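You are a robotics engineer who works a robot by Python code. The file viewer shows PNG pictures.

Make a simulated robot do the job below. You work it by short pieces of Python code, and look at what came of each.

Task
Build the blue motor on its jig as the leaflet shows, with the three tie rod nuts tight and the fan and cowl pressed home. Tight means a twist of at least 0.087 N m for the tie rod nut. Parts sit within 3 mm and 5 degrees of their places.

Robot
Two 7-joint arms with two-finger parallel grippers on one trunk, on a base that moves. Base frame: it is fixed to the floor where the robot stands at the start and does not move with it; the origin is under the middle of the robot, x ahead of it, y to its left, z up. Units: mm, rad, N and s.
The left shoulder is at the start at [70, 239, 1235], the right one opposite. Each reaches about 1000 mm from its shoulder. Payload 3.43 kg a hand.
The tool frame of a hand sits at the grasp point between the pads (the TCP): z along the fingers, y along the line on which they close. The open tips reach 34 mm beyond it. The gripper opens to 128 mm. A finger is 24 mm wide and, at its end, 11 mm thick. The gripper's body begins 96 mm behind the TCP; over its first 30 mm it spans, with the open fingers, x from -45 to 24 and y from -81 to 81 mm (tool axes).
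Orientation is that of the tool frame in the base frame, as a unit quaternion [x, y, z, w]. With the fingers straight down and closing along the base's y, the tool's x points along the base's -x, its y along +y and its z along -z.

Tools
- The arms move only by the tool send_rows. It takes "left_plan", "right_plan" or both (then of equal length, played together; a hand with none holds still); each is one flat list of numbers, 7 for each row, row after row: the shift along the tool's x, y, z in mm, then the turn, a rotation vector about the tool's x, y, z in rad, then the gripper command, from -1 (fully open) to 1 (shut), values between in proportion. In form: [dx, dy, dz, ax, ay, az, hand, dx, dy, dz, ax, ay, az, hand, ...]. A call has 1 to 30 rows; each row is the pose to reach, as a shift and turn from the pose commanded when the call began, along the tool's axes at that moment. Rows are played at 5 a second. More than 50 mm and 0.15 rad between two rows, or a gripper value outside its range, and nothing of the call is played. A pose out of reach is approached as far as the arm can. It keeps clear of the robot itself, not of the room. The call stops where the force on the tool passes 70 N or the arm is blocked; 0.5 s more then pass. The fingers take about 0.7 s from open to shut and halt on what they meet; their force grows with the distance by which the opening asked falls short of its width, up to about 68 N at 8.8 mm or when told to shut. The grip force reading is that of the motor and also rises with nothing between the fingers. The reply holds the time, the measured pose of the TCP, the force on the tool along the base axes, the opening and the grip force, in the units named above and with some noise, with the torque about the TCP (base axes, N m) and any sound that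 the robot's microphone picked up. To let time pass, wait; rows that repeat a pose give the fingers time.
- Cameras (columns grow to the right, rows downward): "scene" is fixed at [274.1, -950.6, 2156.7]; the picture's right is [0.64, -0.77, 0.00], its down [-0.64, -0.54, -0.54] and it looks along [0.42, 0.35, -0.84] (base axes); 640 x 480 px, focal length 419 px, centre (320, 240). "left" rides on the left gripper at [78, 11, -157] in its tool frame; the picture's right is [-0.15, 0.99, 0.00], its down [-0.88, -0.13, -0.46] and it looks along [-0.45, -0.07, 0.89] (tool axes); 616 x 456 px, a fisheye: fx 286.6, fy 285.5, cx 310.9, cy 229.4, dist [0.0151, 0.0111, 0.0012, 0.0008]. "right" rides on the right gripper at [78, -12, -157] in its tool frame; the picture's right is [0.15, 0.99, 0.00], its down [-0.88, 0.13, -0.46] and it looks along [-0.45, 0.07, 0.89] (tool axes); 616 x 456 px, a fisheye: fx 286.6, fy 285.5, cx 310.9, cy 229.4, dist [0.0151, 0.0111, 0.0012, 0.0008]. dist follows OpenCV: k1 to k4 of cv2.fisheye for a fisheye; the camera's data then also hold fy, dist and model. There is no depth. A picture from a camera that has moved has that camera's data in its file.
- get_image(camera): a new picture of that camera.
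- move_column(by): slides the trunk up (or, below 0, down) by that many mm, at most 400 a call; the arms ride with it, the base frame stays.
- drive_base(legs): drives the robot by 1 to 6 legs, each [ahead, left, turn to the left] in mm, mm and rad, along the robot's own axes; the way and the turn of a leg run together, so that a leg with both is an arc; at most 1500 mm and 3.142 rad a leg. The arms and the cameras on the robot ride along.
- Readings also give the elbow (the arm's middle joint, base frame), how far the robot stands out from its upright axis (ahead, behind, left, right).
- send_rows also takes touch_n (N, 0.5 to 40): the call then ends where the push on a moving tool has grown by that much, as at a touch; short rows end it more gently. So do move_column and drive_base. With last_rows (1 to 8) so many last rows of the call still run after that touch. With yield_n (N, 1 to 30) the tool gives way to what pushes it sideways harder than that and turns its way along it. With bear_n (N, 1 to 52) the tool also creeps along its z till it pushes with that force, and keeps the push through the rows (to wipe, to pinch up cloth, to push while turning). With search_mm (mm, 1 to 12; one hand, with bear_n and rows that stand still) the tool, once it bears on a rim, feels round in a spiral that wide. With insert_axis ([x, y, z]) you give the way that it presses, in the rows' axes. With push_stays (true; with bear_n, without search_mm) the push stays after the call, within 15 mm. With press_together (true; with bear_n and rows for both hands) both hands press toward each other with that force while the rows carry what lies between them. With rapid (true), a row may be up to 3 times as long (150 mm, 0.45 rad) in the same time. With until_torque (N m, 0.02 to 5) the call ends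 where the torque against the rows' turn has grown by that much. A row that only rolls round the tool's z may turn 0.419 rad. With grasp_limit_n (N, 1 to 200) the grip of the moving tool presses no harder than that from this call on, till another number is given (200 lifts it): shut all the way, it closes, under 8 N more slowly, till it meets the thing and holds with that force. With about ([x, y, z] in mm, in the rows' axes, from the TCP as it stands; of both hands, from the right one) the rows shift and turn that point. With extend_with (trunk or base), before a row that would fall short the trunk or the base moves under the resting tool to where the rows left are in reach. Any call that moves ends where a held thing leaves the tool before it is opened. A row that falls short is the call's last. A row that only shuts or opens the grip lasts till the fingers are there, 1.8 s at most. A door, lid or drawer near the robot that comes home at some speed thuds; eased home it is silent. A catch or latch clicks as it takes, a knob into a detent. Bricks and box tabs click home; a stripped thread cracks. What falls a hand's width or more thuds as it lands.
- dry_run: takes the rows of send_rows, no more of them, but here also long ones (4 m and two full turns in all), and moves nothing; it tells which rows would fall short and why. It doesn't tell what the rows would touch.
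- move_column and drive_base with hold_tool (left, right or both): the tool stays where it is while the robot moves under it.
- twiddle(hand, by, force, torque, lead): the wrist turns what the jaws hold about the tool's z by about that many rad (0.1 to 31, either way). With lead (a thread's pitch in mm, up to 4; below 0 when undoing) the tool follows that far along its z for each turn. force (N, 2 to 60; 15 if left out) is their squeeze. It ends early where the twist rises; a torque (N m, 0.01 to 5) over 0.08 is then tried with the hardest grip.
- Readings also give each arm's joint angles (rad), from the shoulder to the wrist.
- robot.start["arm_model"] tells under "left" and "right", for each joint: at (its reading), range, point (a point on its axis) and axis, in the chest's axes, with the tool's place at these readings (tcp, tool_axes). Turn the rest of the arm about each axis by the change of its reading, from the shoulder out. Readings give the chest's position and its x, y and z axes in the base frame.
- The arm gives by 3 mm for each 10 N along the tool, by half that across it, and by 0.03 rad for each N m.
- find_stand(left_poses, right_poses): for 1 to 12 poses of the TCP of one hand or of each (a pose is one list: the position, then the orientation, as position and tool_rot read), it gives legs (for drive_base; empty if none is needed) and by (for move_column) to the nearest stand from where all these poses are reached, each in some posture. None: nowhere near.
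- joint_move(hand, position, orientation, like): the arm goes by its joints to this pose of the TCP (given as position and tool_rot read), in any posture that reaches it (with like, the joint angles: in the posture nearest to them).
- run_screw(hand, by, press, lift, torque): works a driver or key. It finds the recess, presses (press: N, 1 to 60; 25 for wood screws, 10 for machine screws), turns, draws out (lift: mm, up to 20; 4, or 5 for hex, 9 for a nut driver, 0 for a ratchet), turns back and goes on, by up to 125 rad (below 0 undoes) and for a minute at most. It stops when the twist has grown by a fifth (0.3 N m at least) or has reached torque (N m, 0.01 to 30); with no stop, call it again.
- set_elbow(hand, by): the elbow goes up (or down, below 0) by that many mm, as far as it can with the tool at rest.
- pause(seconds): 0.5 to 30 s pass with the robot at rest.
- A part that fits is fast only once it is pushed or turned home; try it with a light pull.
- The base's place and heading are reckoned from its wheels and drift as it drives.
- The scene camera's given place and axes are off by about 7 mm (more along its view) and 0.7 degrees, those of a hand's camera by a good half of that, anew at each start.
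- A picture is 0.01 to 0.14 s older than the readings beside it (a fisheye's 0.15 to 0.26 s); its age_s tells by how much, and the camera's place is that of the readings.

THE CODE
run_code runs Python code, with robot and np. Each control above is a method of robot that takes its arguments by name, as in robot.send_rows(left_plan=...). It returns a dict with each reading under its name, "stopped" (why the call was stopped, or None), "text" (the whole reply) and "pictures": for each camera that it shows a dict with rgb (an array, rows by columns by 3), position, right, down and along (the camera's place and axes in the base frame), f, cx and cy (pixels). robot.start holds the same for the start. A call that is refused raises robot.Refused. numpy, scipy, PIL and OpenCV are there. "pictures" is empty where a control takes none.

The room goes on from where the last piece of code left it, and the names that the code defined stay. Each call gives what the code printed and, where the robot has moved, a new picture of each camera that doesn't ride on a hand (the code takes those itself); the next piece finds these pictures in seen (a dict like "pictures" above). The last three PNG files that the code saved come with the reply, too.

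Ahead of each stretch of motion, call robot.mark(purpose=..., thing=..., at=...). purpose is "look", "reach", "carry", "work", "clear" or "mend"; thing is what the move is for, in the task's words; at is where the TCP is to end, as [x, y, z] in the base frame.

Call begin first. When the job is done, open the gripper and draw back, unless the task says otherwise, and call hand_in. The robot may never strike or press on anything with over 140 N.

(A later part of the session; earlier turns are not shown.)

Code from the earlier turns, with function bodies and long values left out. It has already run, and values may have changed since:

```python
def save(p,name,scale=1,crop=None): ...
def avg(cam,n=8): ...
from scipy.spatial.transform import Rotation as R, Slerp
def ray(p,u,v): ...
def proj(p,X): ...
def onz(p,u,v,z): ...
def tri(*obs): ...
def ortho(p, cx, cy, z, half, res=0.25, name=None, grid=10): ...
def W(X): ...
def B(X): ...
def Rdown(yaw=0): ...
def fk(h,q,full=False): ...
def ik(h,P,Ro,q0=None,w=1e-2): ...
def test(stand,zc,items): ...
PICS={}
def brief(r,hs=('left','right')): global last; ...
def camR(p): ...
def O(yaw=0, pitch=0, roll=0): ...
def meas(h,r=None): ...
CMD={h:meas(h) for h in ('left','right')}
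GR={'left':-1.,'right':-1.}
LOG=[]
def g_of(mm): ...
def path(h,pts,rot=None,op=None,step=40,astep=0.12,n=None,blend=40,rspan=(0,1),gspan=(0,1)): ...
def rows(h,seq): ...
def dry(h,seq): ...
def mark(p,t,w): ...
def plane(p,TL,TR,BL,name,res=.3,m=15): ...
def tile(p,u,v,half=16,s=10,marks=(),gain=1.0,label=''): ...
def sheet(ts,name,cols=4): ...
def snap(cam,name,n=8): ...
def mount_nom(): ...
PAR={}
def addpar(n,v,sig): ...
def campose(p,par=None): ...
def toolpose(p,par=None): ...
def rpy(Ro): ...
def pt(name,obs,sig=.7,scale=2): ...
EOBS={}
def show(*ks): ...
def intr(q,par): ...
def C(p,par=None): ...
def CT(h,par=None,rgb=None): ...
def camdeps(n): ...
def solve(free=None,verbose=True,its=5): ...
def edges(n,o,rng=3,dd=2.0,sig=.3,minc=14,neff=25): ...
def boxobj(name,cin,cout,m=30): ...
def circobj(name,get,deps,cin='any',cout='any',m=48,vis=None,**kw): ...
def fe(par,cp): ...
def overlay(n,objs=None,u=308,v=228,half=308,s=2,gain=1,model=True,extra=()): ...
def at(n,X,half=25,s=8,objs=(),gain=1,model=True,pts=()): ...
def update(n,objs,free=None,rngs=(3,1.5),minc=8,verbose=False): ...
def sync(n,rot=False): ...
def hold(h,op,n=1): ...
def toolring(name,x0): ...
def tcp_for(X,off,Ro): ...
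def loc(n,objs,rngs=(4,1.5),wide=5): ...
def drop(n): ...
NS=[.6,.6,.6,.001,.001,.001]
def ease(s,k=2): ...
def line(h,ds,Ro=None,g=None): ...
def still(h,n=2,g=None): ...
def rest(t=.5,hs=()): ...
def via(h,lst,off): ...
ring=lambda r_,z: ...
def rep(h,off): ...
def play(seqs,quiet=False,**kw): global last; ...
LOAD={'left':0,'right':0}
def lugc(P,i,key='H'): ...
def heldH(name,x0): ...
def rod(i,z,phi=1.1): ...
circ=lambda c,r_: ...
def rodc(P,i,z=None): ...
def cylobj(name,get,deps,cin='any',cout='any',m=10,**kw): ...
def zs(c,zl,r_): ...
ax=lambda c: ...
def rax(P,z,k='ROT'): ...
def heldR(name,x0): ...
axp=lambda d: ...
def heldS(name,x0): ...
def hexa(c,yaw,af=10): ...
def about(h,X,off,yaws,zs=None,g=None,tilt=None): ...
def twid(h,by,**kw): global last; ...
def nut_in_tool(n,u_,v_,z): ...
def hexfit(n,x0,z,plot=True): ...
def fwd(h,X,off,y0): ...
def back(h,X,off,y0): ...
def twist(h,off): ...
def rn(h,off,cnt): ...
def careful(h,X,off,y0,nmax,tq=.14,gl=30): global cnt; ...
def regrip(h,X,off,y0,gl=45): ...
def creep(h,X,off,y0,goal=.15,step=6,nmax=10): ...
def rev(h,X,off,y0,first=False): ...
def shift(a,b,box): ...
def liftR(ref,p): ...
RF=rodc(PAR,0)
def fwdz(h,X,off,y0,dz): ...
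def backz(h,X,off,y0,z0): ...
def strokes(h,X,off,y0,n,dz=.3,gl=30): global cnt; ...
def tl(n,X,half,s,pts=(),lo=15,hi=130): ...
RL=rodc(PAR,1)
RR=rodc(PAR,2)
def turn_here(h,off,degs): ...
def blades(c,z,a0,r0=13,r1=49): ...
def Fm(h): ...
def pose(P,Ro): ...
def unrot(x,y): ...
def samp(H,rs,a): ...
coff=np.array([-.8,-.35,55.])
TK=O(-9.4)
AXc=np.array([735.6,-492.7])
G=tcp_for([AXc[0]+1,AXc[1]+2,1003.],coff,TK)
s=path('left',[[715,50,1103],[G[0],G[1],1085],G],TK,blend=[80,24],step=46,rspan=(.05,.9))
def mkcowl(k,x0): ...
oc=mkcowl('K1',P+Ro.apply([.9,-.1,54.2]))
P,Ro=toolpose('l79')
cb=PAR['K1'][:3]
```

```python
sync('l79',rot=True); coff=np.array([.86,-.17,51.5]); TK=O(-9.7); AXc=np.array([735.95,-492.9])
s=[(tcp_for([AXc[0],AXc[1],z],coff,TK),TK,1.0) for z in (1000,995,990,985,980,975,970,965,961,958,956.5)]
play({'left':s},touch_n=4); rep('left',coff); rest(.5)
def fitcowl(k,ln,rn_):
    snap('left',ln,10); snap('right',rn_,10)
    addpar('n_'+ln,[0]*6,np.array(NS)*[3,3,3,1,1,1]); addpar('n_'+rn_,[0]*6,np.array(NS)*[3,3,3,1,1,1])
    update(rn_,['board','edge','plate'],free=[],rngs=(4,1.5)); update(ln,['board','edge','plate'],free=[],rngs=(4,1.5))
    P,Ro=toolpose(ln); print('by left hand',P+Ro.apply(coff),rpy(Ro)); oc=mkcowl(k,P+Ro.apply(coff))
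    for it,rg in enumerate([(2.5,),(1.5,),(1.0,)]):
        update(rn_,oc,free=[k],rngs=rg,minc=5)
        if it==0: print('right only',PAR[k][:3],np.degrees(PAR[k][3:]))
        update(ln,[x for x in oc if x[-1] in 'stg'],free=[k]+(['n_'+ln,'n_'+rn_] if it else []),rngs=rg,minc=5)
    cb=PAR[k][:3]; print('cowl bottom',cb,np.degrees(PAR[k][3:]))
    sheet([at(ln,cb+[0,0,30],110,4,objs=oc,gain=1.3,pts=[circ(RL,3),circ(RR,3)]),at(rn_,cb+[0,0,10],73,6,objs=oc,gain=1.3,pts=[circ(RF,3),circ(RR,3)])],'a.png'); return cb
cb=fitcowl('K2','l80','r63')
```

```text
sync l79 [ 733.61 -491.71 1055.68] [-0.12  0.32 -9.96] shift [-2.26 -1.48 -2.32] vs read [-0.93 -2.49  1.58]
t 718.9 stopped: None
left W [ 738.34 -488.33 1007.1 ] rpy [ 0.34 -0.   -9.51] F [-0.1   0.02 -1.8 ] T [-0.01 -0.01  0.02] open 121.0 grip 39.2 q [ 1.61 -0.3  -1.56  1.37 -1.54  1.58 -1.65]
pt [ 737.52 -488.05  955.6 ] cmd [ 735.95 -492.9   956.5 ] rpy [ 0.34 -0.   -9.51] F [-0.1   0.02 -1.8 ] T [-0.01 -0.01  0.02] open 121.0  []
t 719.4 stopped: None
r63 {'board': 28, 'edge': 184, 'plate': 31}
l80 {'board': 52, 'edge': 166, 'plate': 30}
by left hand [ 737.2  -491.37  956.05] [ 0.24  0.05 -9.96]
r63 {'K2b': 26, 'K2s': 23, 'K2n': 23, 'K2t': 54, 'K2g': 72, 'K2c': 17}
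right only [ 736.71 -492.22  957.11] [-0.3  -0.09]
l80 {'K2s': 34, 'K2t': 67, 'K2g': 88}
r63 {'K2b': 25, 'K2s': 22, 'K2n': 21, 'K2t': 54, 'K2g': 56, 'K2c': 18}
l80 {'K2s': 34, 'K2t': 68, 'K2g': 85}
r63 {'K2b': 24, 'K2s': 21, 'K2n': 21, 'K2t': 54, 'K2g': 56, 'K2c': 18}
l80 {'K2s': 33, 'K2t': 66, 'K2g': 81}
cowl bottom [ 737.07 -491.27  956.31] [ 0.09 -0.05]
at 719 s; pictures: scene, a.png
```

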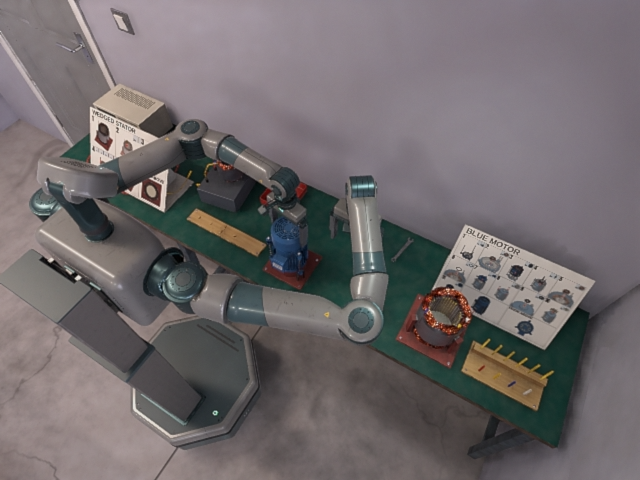

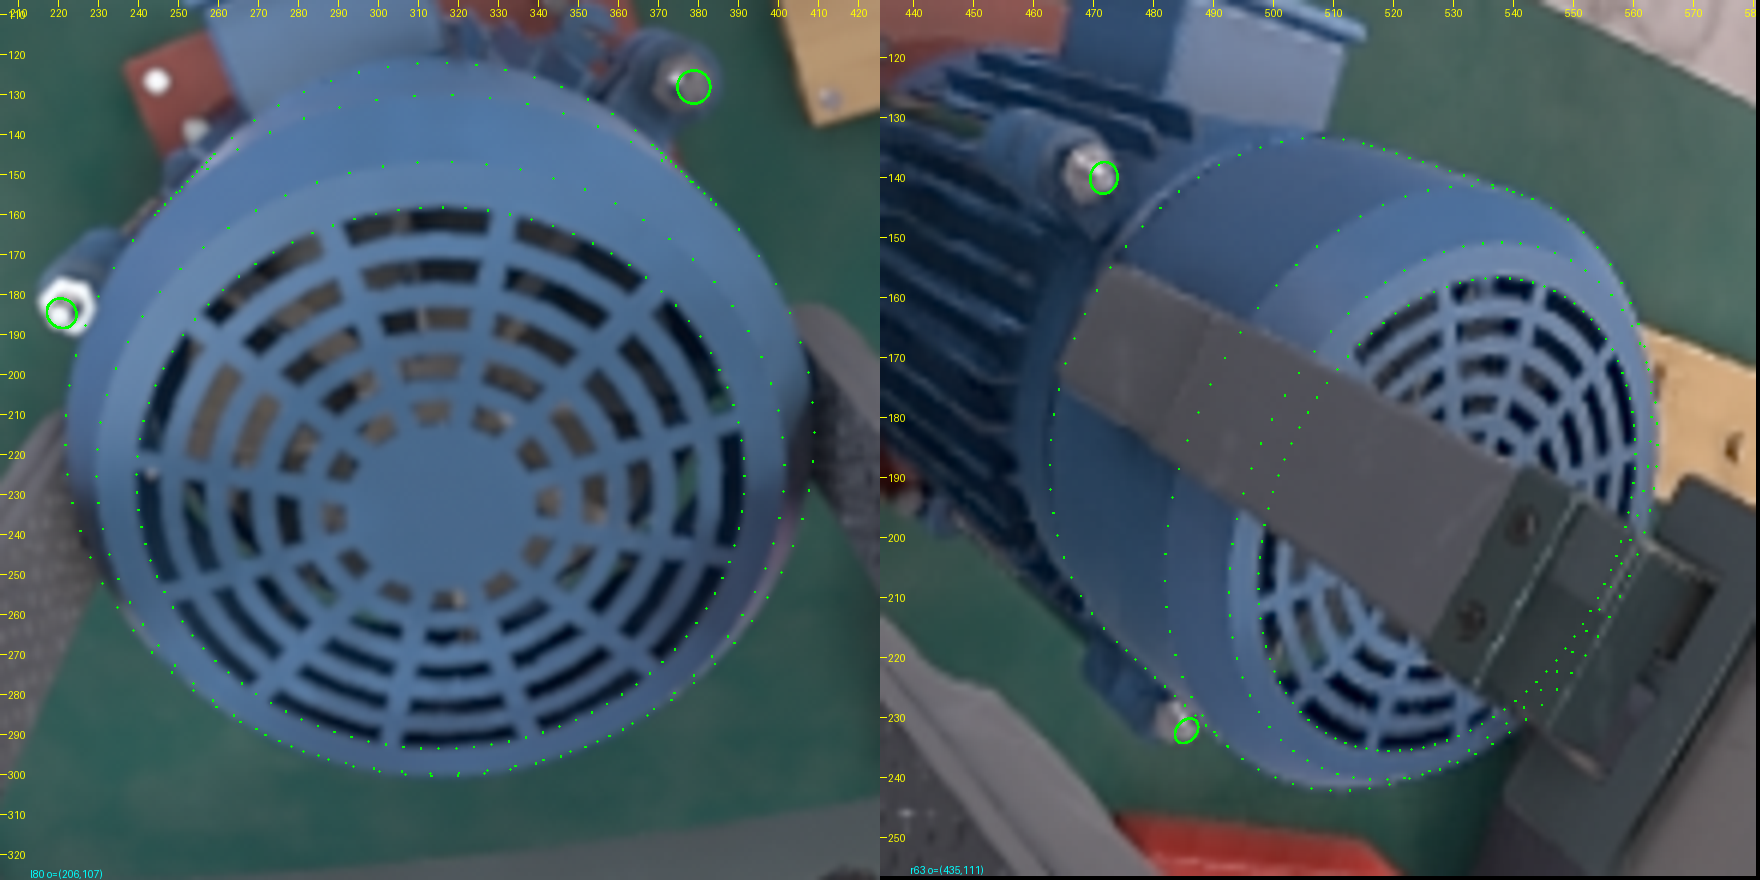

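```python
CMD['left']=(tcp_for(cb,coff,TK),TK)
s=[(tcp_for([AXc[0],AXc[1],z],coff,TK),TK,1.0) for z in (955,953.5,952,950.5,949,947.5,946,945,944,943)]
play({'left':s},touch_n=5); rep('left',coff)
cb=fitcowl('K3','l81','r64')
```

```text
t 721.7 stopped: stopped in row 9 (left hand): the force on the tool changed by as much as was asked; the commanded pose now lies on the row's line, as far along as the tool got
left W [ 737.58 -491.04 1000.1 ] rpy [ 0.34 -0.   -9.4 ] F [-0.34  2.19  1.2 ] T [ 0.04 -0.03 -0.01] open 121.0 grip 38.8 q [ 1.6  -0.31 -1.57  1.36 -1.55  1.57 -1.64]
   >> ["stopped in row 9 (left hand): the force on the tool changed by as much as was asked; the commanded pose now lies on the row's line, as far along as the tool got"]
pt [ 736.75 -490.77  948.6 ] cmd [ 736.7  -491.07  948.6 ] rpy [ 0.34 -0.   -9.4 ] F [-0.34  2.19  1.2 ] T [ 0.04 -0.03 -0.01] open 121.0 stopped in row 9 (left hand): the force on the tool changed by as much as was asked; the commanded pose now lies on the row's line, as far along as the tool got []
r64 {'board': 25, 'edge': 185, 'plate': 30}
l81 {'board': 54, 'edge': 162, 'plate': 29}
by left hand [ 735.85 -493.08  948.04] [ 0.33  0.   -9.92]
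r64 {'K3b': 24, 'K3s': 22, 'K3n': 22, 'K3t': 56, 'K3g': 70, 'K3c': 17}
right only [ 735.66 -494.17  949.21] [-0.29 -0.07]
l81 {'K3s': 34, 'K3t': 68, 'K3g': 78}
r64 {'K3b': 21, 'K3s': 22, 'K3n': 21, 'K3t': 55, 'K3g': 56, 'K3c': 15}
l81 {'K3s': 33, 'K3t': 66, 'K3g': 76}
r64 {'K3b': 20, 'K3s': 22, 'K3n': 20, 'K3t': 54, 'K3g': 55, 'K3c': 15}
l81 {'K3s': 33, 'K3t': 64, 'K3g': 73}
cowl bottom [ 735.9  -492.95  948.24] [ 0.21 -0.14]
at 722 s; pictures: scene, a.png
```

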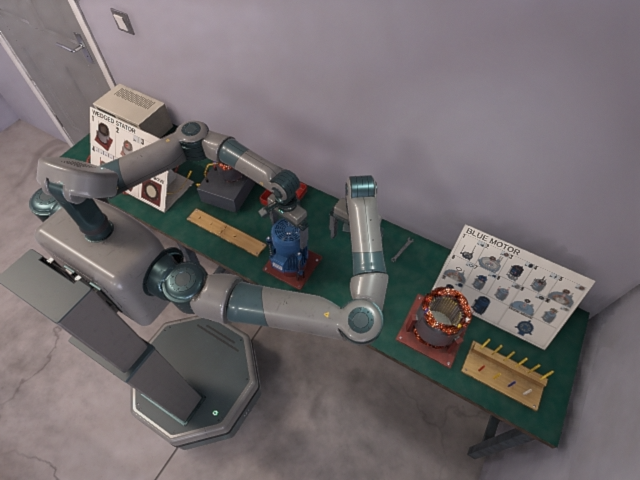

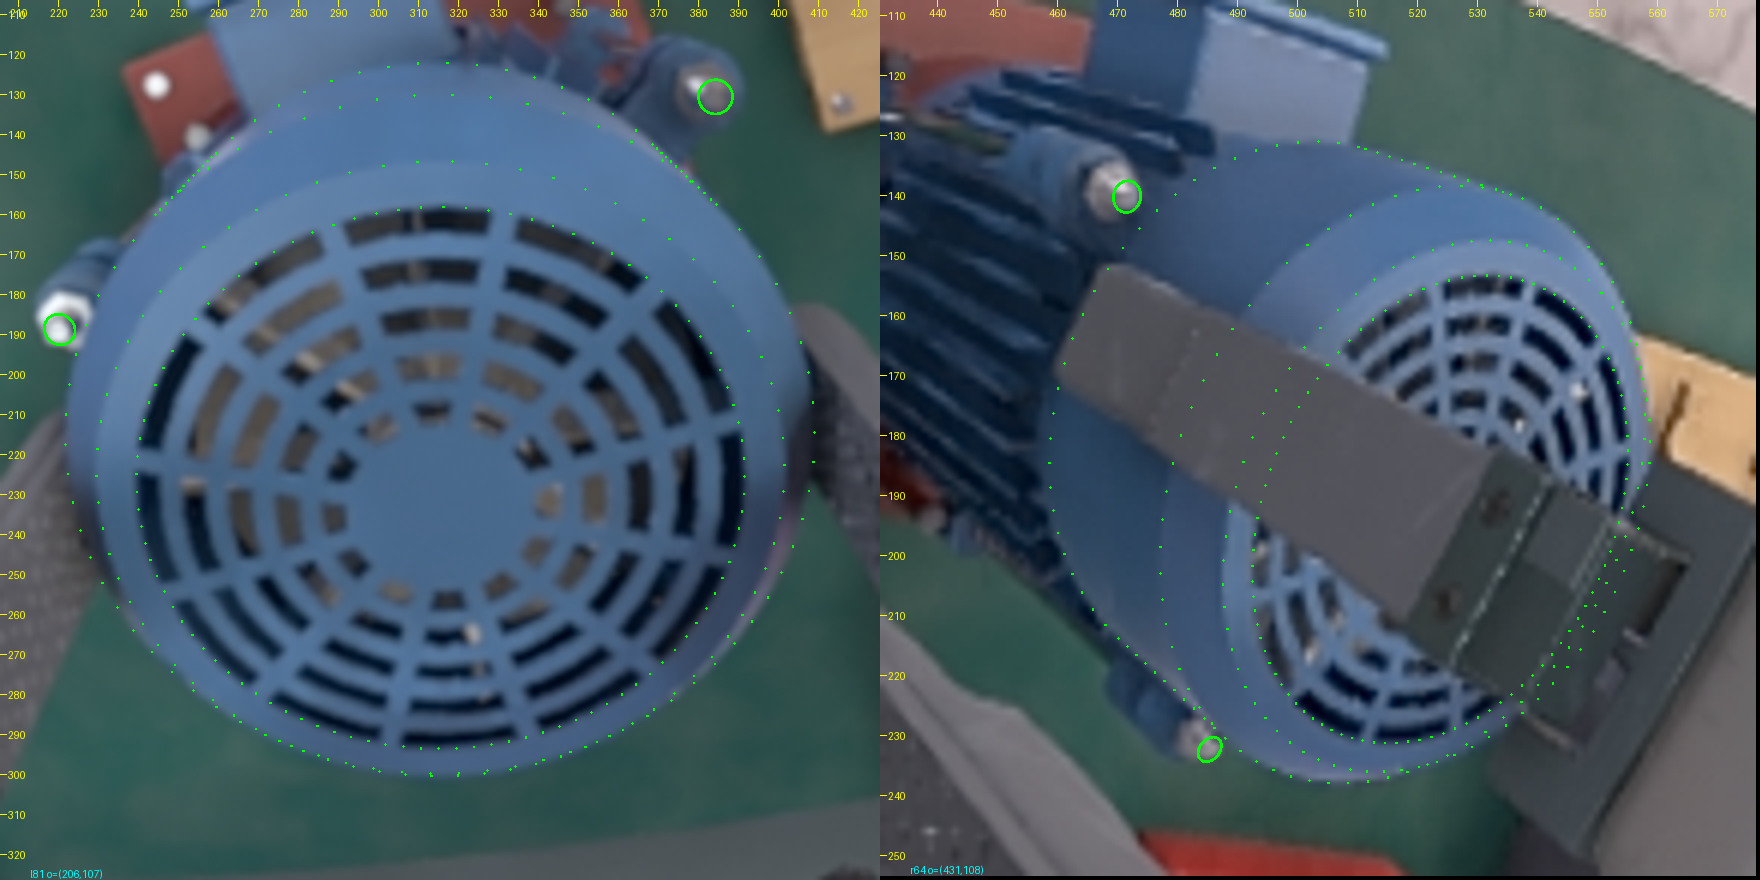

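```python
mark('work','cowl',tcp_for([AXc[0],AXc[1],944.5],coff,TK))
r=play({'left':line('left',[[0,.3,0]]*9)},bear_n=30); rep('left',coff)
cb=fitcowl('K4','l82','r65')
```

```text
t 723.8 stopped: None
left W [ 737.12 -489.55 1000.  ] rpy [ 0.34 -0.   -9.28] F [-0.27  7.96 26.6 ] T [-0.03  0.28  0.03] open 121.0 grip 38.8 q [ 1.59 -0.31 -1.58  1.36 -1.55  1.57 -1.65]
   >> ['heard: snap']
pt [ 736.29 -489.27  948.5 ] cmd [ 736.7  -490.77  939.23] rpy [ 0.34 -0.   -9.28] F [-0.33  6.67 24.59] T [-0.03  0.28  0.03] open 121.0  ['heard: snap']
r65 {'board': 26, 'edge': 185, 'plate': 29}
l82 {'board': 54, 'edge': 156, 'plate': 30}
by left hand [ 735.73 -492.69  946.74] [ 0.19  0.01 -9.89]
r65 {'K4b': 24, 'K4s': 22, 'K4n': 20, 'K4t': 56, 'K4g': 71, 'K4c': 15}
right only [ 735.42 -494.07  948.12] [-0.32 -0.03]
l82 {'K4s': 28, 'K4t': 66, 'K4g': 63}
r65 {'K4b': 21, 'K4s': 22, 'K4n': 20, 'K4t': 55, 'K4g': 53, 'K4c': 15}
l82 {'K4s': 32, 'K4t': 66, 'K4g': 76}
r65 {'K4b': 17, 'K4s': 21, 'K4n': 20, 'K4t': 54, 'K4g': 53, 'K4c': 15}
l82 {'K4s': 33, 'K4t': 64, 'K4g': 76}
cowl bottom [ 735.64 -492.63  947.05] [-0.01 -0.06]
at 724 s; pictures: scene, a.png
```

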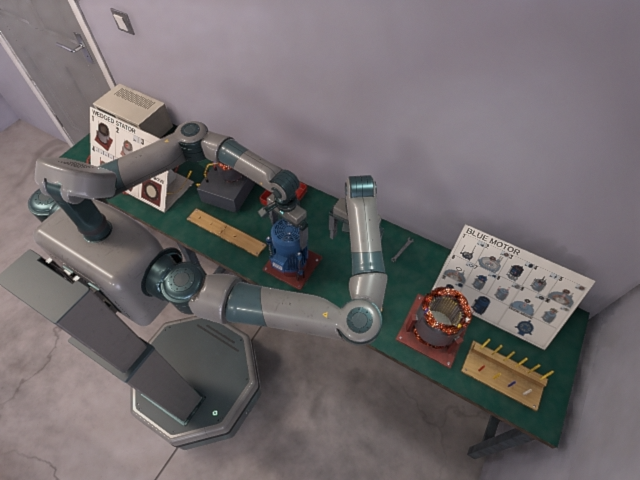

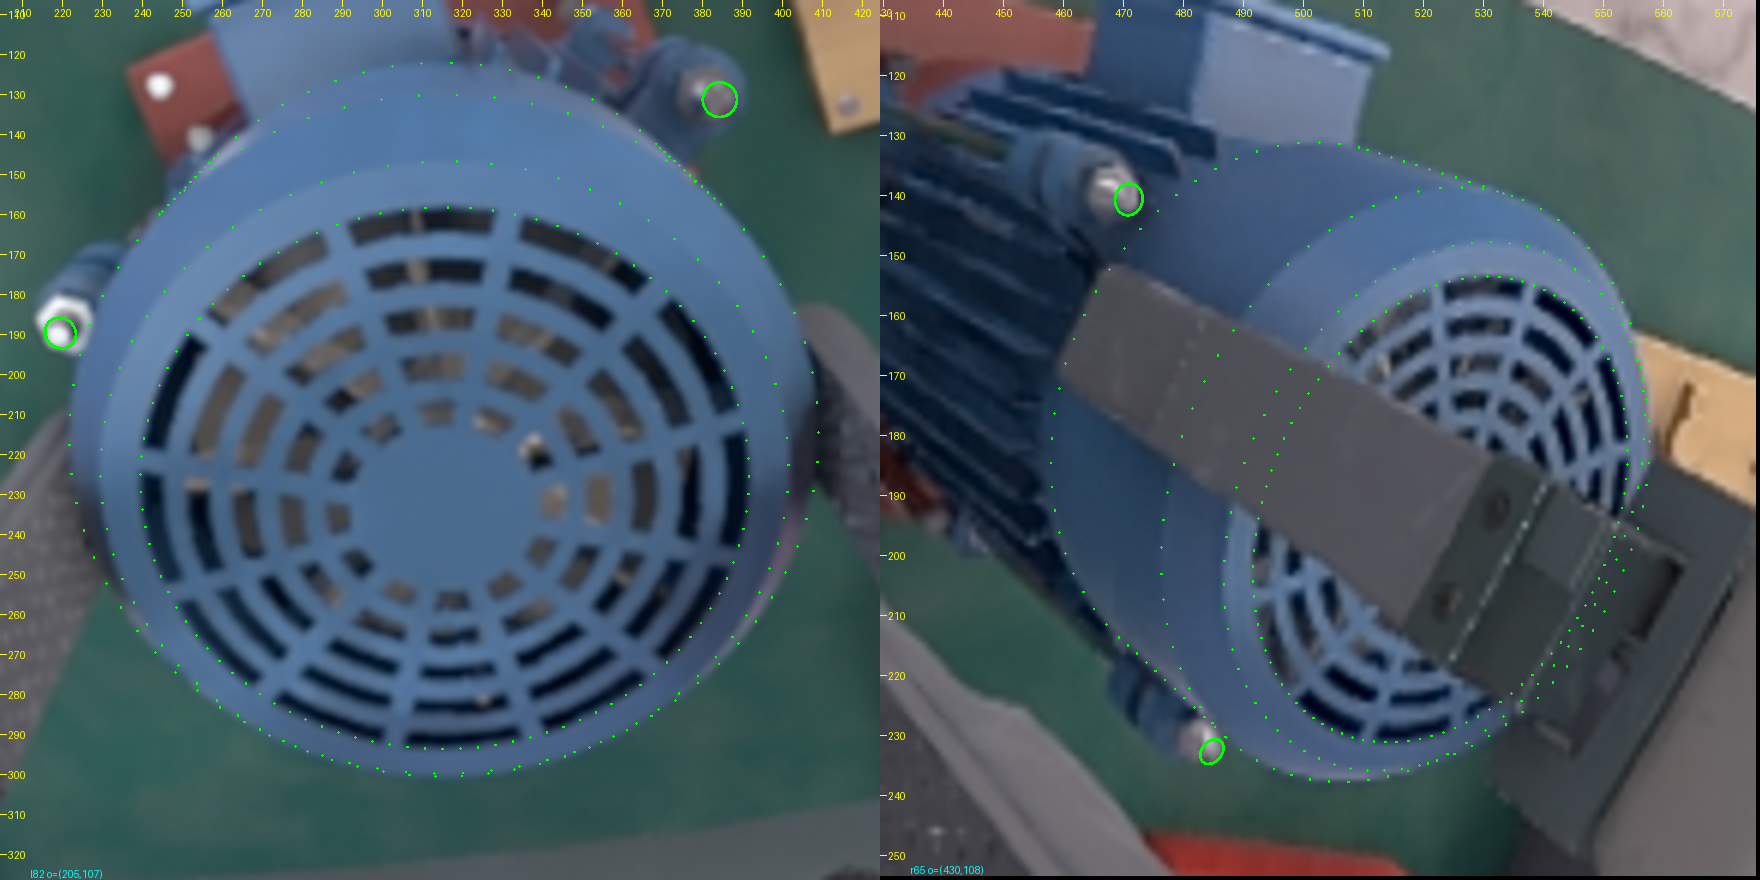

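```python
play({'left':line('left',[[0,.3,4],[0,.6,8.5],[0,.7,10.5]])},quiet=True); rep('left',coff)
for k in range(4):
    F1=Fm('left')[2]+1.9
    if F1<-2.8 or 'pop' in last['text']: break
    d=np.clip((F1+3.8)*.27,.6,2.5)
    play({'left':line('left',[[0,0,d*.6],[0,0,d]])},quiet=True); rep('left',coff)
cb=fitcowl('K5','l83','r66')
```

```text
pt [ 736.29 -489.27  948.5 ] cmd [ 736.7  -490.07  949.73] rpy [ 0.34 -0.   -9.28] F [-1.12  3.54  4.6 ] T [-0.1  -0.07 -0.04] open 121.0  []
pt [ 736.31 -489.17  948.5 ] cmd [ 736.7  -490.07  952.23] rpy [ 0.34 -0.   -9.28] F [ 0.67  3.34 -3.7 ] T [-0.18  0.03 -0.07] open 121.0  []
pt [ 736.29 -489.27  948.5 ] cmd [ 736.7  -490.07  952.83] rpy [ 0.34 -0.   -9.28] F [-0.83  2.88 -4.9 ] T [-0.39  0.06 -0.13] open 121.0  []
r66 {'board': 24, 'edge': 188, 'plate': 30}
l83 {'board': 52, 'edge': 163, 'plate': 30}
by left hand [ 735.78 -492.72  946.55] [ 0.19  0.03 -9.89]
r66 {'K5b': 26, 'K5s': 23, 'K5n': 23, 'K5t': 54, 'K5g': 73, 'K5c': 17}
right only [ 735.21 -494.36  948.92] [-1.12 -0.1 ]
l83 {'K5s': 23, 'K5t': 59, 'K5g': 58}
r66 {'K5b': 23, 'K5s': 22, 'K5n': 22, 'K5t': 55, 'K5g': 50, 'K5c': 15}
l83 {'K5s': 34, 'K5t': 67, 'K5g': 72}
r66 {'K5b': 20, 'K5s': 21, 'K5n': 21, 'K5t': 53, 'K5g': 51, 'K5c': 15}
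l83 {'K5s': 33, 'K5t': 64, 'K5g': 71}
cowl bottom [ 735.62 -492.45  947.19] [ 0.  -0.1]
at 726 s; pictures: scene, a.png
```

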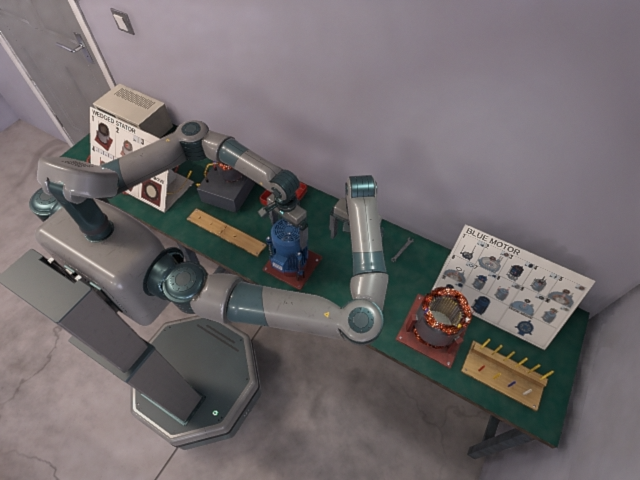

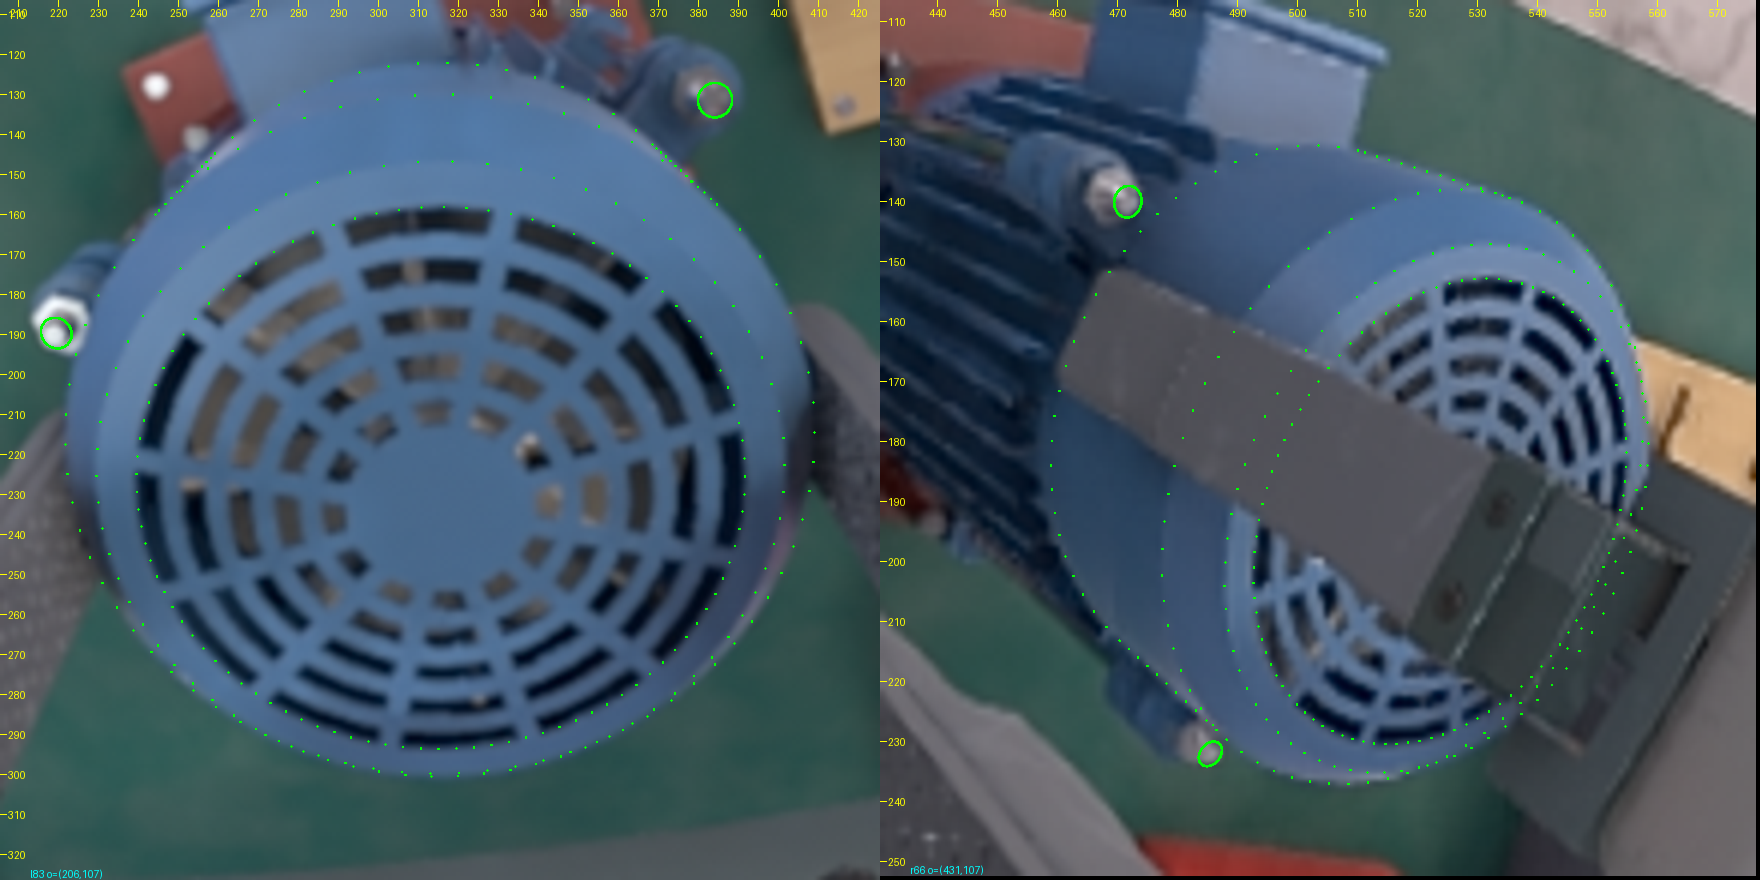

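```python
P0=CMD['left'][0]; G=np.array([690,-330,1110.])
mark('clear','cowl',G)
s=line('left',[[0,.3,-1]])+line('left',[[0,.3,-1]],g=-1.0)+line('left',[[0,.3,z] for z in (4,13,25,38)],g=-1.0)
C_=CMD['left']; G_=GR['left']; CMD['left']=(s[-1][0],TK); GR['left']=-1.0
s+=path('left',[P0+[0,0,88],G],TK,blend=25,step=36); CMD['left']=C_; GR['left']=G_
for q in s: print(q[0],q[2])
play({'left':s},grasp_limit_n=200); rest(.5)
snap('left','l84',12); snap('right','r67',12); snap('scene','s10',12)
for n in('l84','r67'):
    addpar('n_'+n,[0]*6,np.array(NS)*[3,3,3,1,1,1]); update(n,['board','edge','plate'],free=[],rngs=(4,1.5))
oc=mkcowl('K6',cb)
for rg in[(2.5,),(1.5,),(1.,)]:
    for n in('l84','r67'): update(n,oc,free=['K6'],rngs=rg,minc=5)
print('cowl',PAR['K6'][:3],np.degrees(PAR['K6'][3:]))
sheet([at('l84',[736,-493,920],100,4,gain=1.4),at('r67',[736,-493,920],100,4,gain=1.4)],'a.png'); save(PICS['s10'],'b.png',2); save(PICS['sc'],'c.png',2)
```

```text
[ 737.58 -489.74 1003.33] 1.0
[ 737.58 -489.74 1003.33] -1.0
[ 737.58 -489.74 1008.33] -1.0
[ 737.58 -489.74 1017.33] -1.0
[ 737.58 -489.74 1029.33] -1.0
[ 737.58 -489.74 1042.33] -1.0
[ 737.58 -489.81 1053.97] -1.0
[ 737.22 -488.77 1077.14] -1.0
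[ 729.58 -463.14 1095.3 ] -1.0
[ 719.68 -429.86 1098.97] -1.0
[ 709.79 -396.57 1102.65] -1.0
[ 699.89 -363.29 1106.32] -1.0
[ 693.3  -341.1  1108.77] -1.0
[ 690. -330. 1110.] -1.0
t 729.3 stopped: None
left W [ 687.59 -331.24 1105.5 ] rpy [ 0.23 -0.   -9.28] F [-0.26  0.25 -0.9 ] T [-0.03  0.01 -0.04] open 127.9 grip 0.0 q [ 1.73  0.04 -1.4   1.92 -1.37  1.68 -1.42]
t 729.8 stopped: None
l84 {'board': 88, 'edge': 154, 'plate': 13}
r67 {'board': 42, 'edge': 182, 'plate': 31}
l84 {'K6b': 26, 'K6s': 26, 'K6n': 20, 'K6t': 46, 'K6g': 62, 'K6c': 23}
r67 {'K6b': 26, 'K6s': 30, 'K6n': 25, 'K6t': 71, 'K6g': 93, 'K6c': 15}
l84 {'K6b': 24, 'K6s': 27, 'K6n': 20, 'K6t': 44, 'K6g': 63, 'K6c': 24}
r67 {'K6b': 27, 'K6s': 24, 'K6n': 26, 'K6t': 71, 'K6g': 84, 'K6c': 15}
l84 {'K6b': 20, 'K6s': 25, 'K6n': 19, 'K6t': 41, 'K6g': 62, 'K6c': 21}
r67 {'K6b': 23, 'K6s': 22, 'K6n': 27, 'K6t': 71, 'K6g': 84, 'K6c': 15}
cowl [ 735.28 -490.99  947.83] [-0.1  -0.01]
at 730 s; pictures: scene, a.png, b.png, c.png
```

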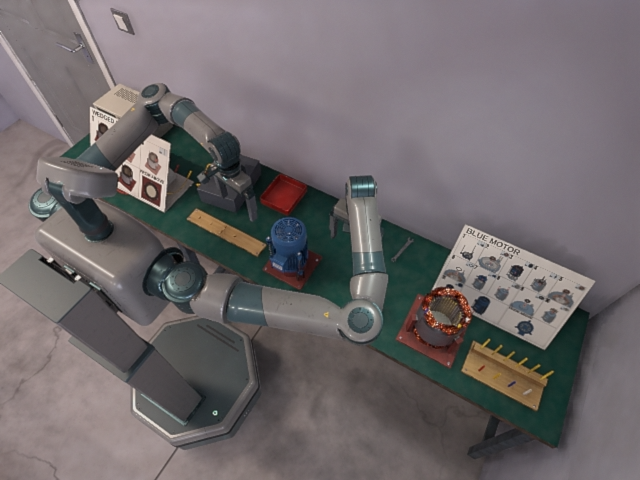

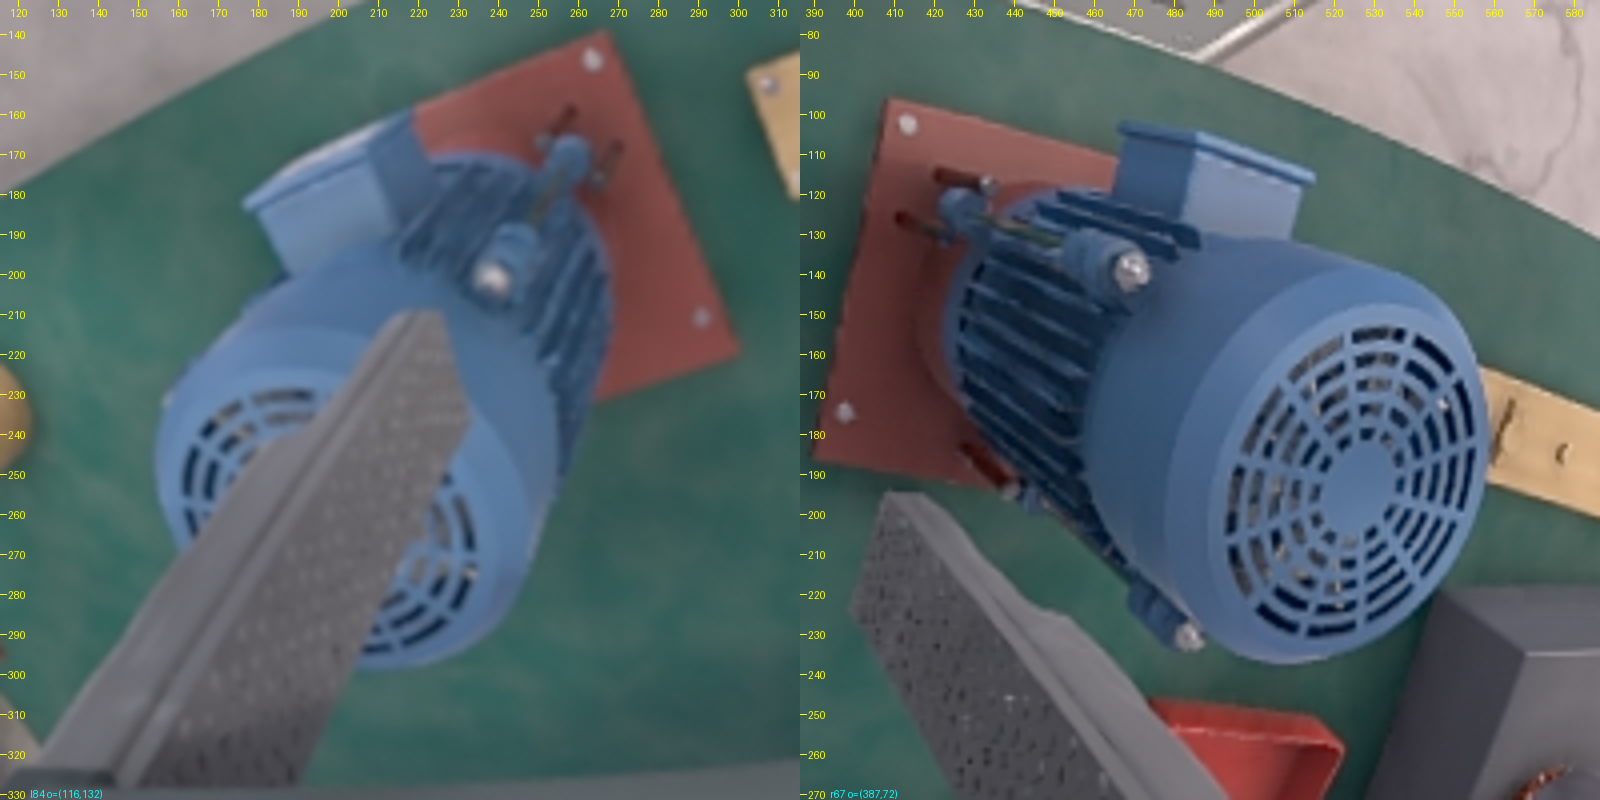

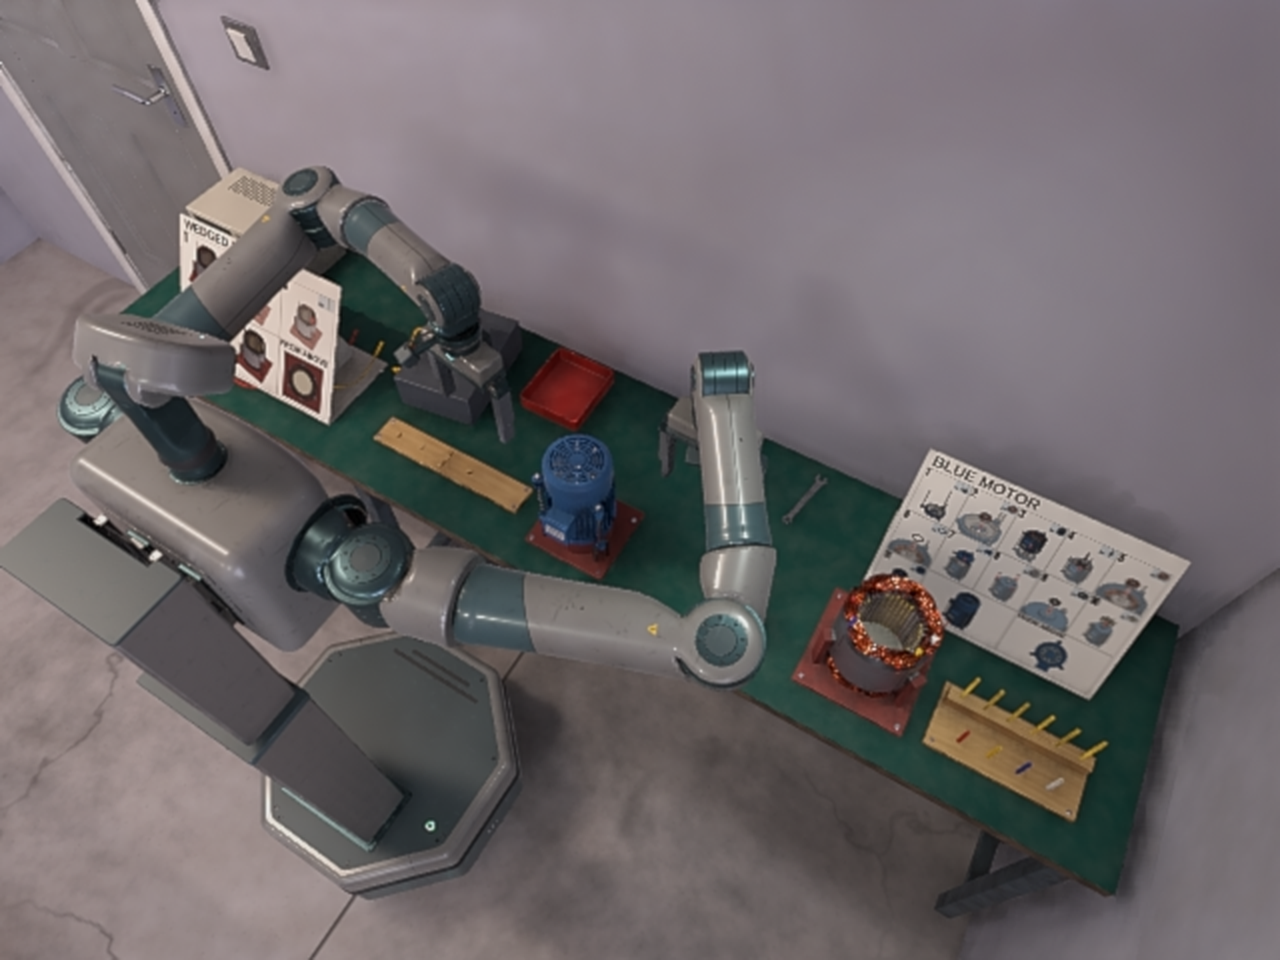

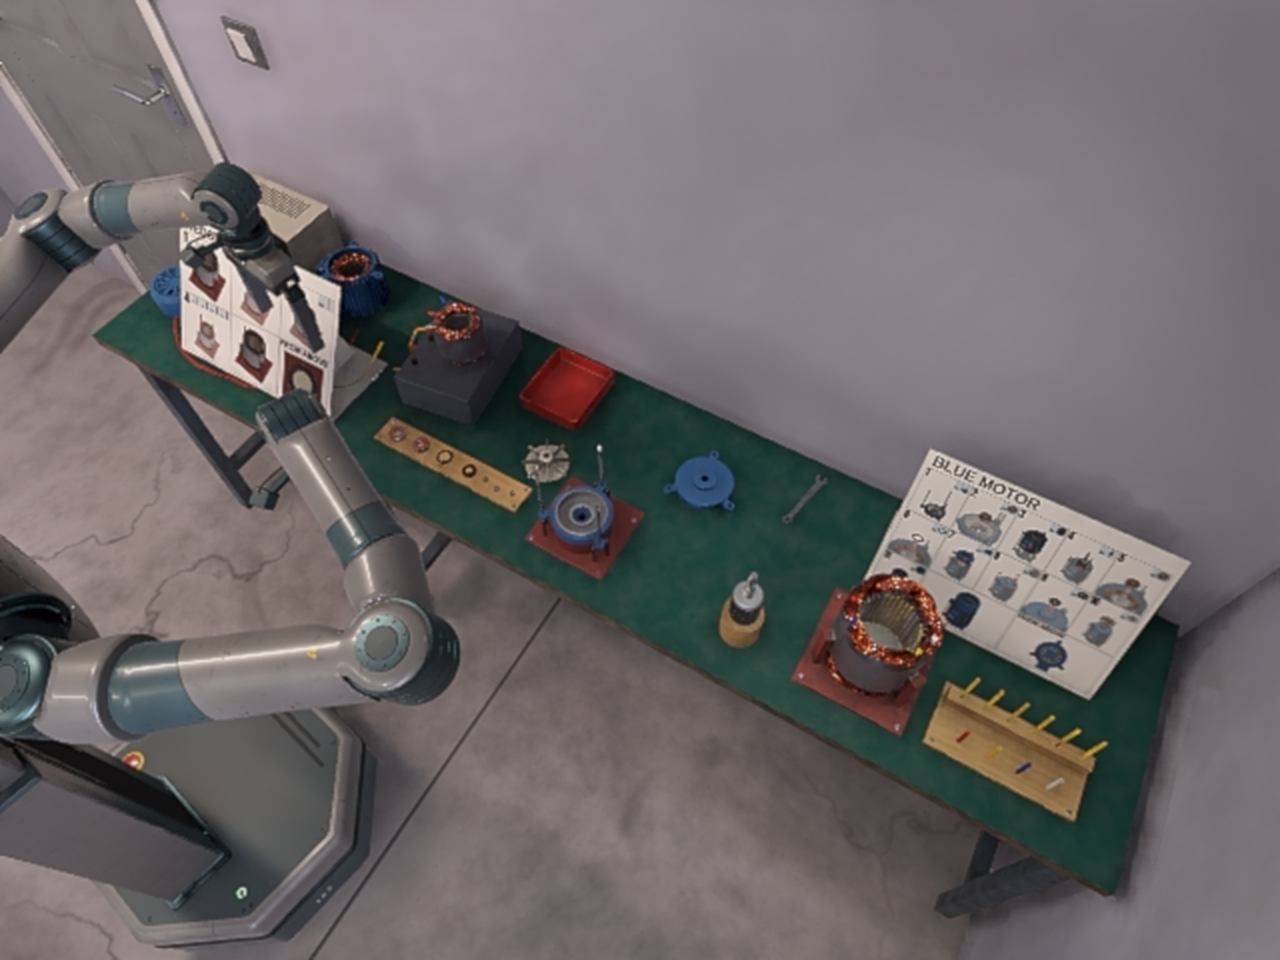

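```python
print('cowl shift px',shift(PICS['r65'],PICS['r67'],(515,148,552,172))-shift(PICS['r65'],PICS['r67'],(440,120,480,146)))
print([(r['time_s'],l) for r in LOG for l in r['text'].split('\n') if 'heard' in l])
print(last['left_opening'],last['right_opening'])
```

```text
cowl shift px [-0.05 -0.15]
[(680.1, 'heard: snap'), (682.3, 'heard: pop'), (684.6, 'heard: snap'), (723.8, 'heard: snap')]
127.9 128.1
at 730 s; pictures: none, as the robot has not moved
```

Request:
hand_in()

```text
Handed in.
```

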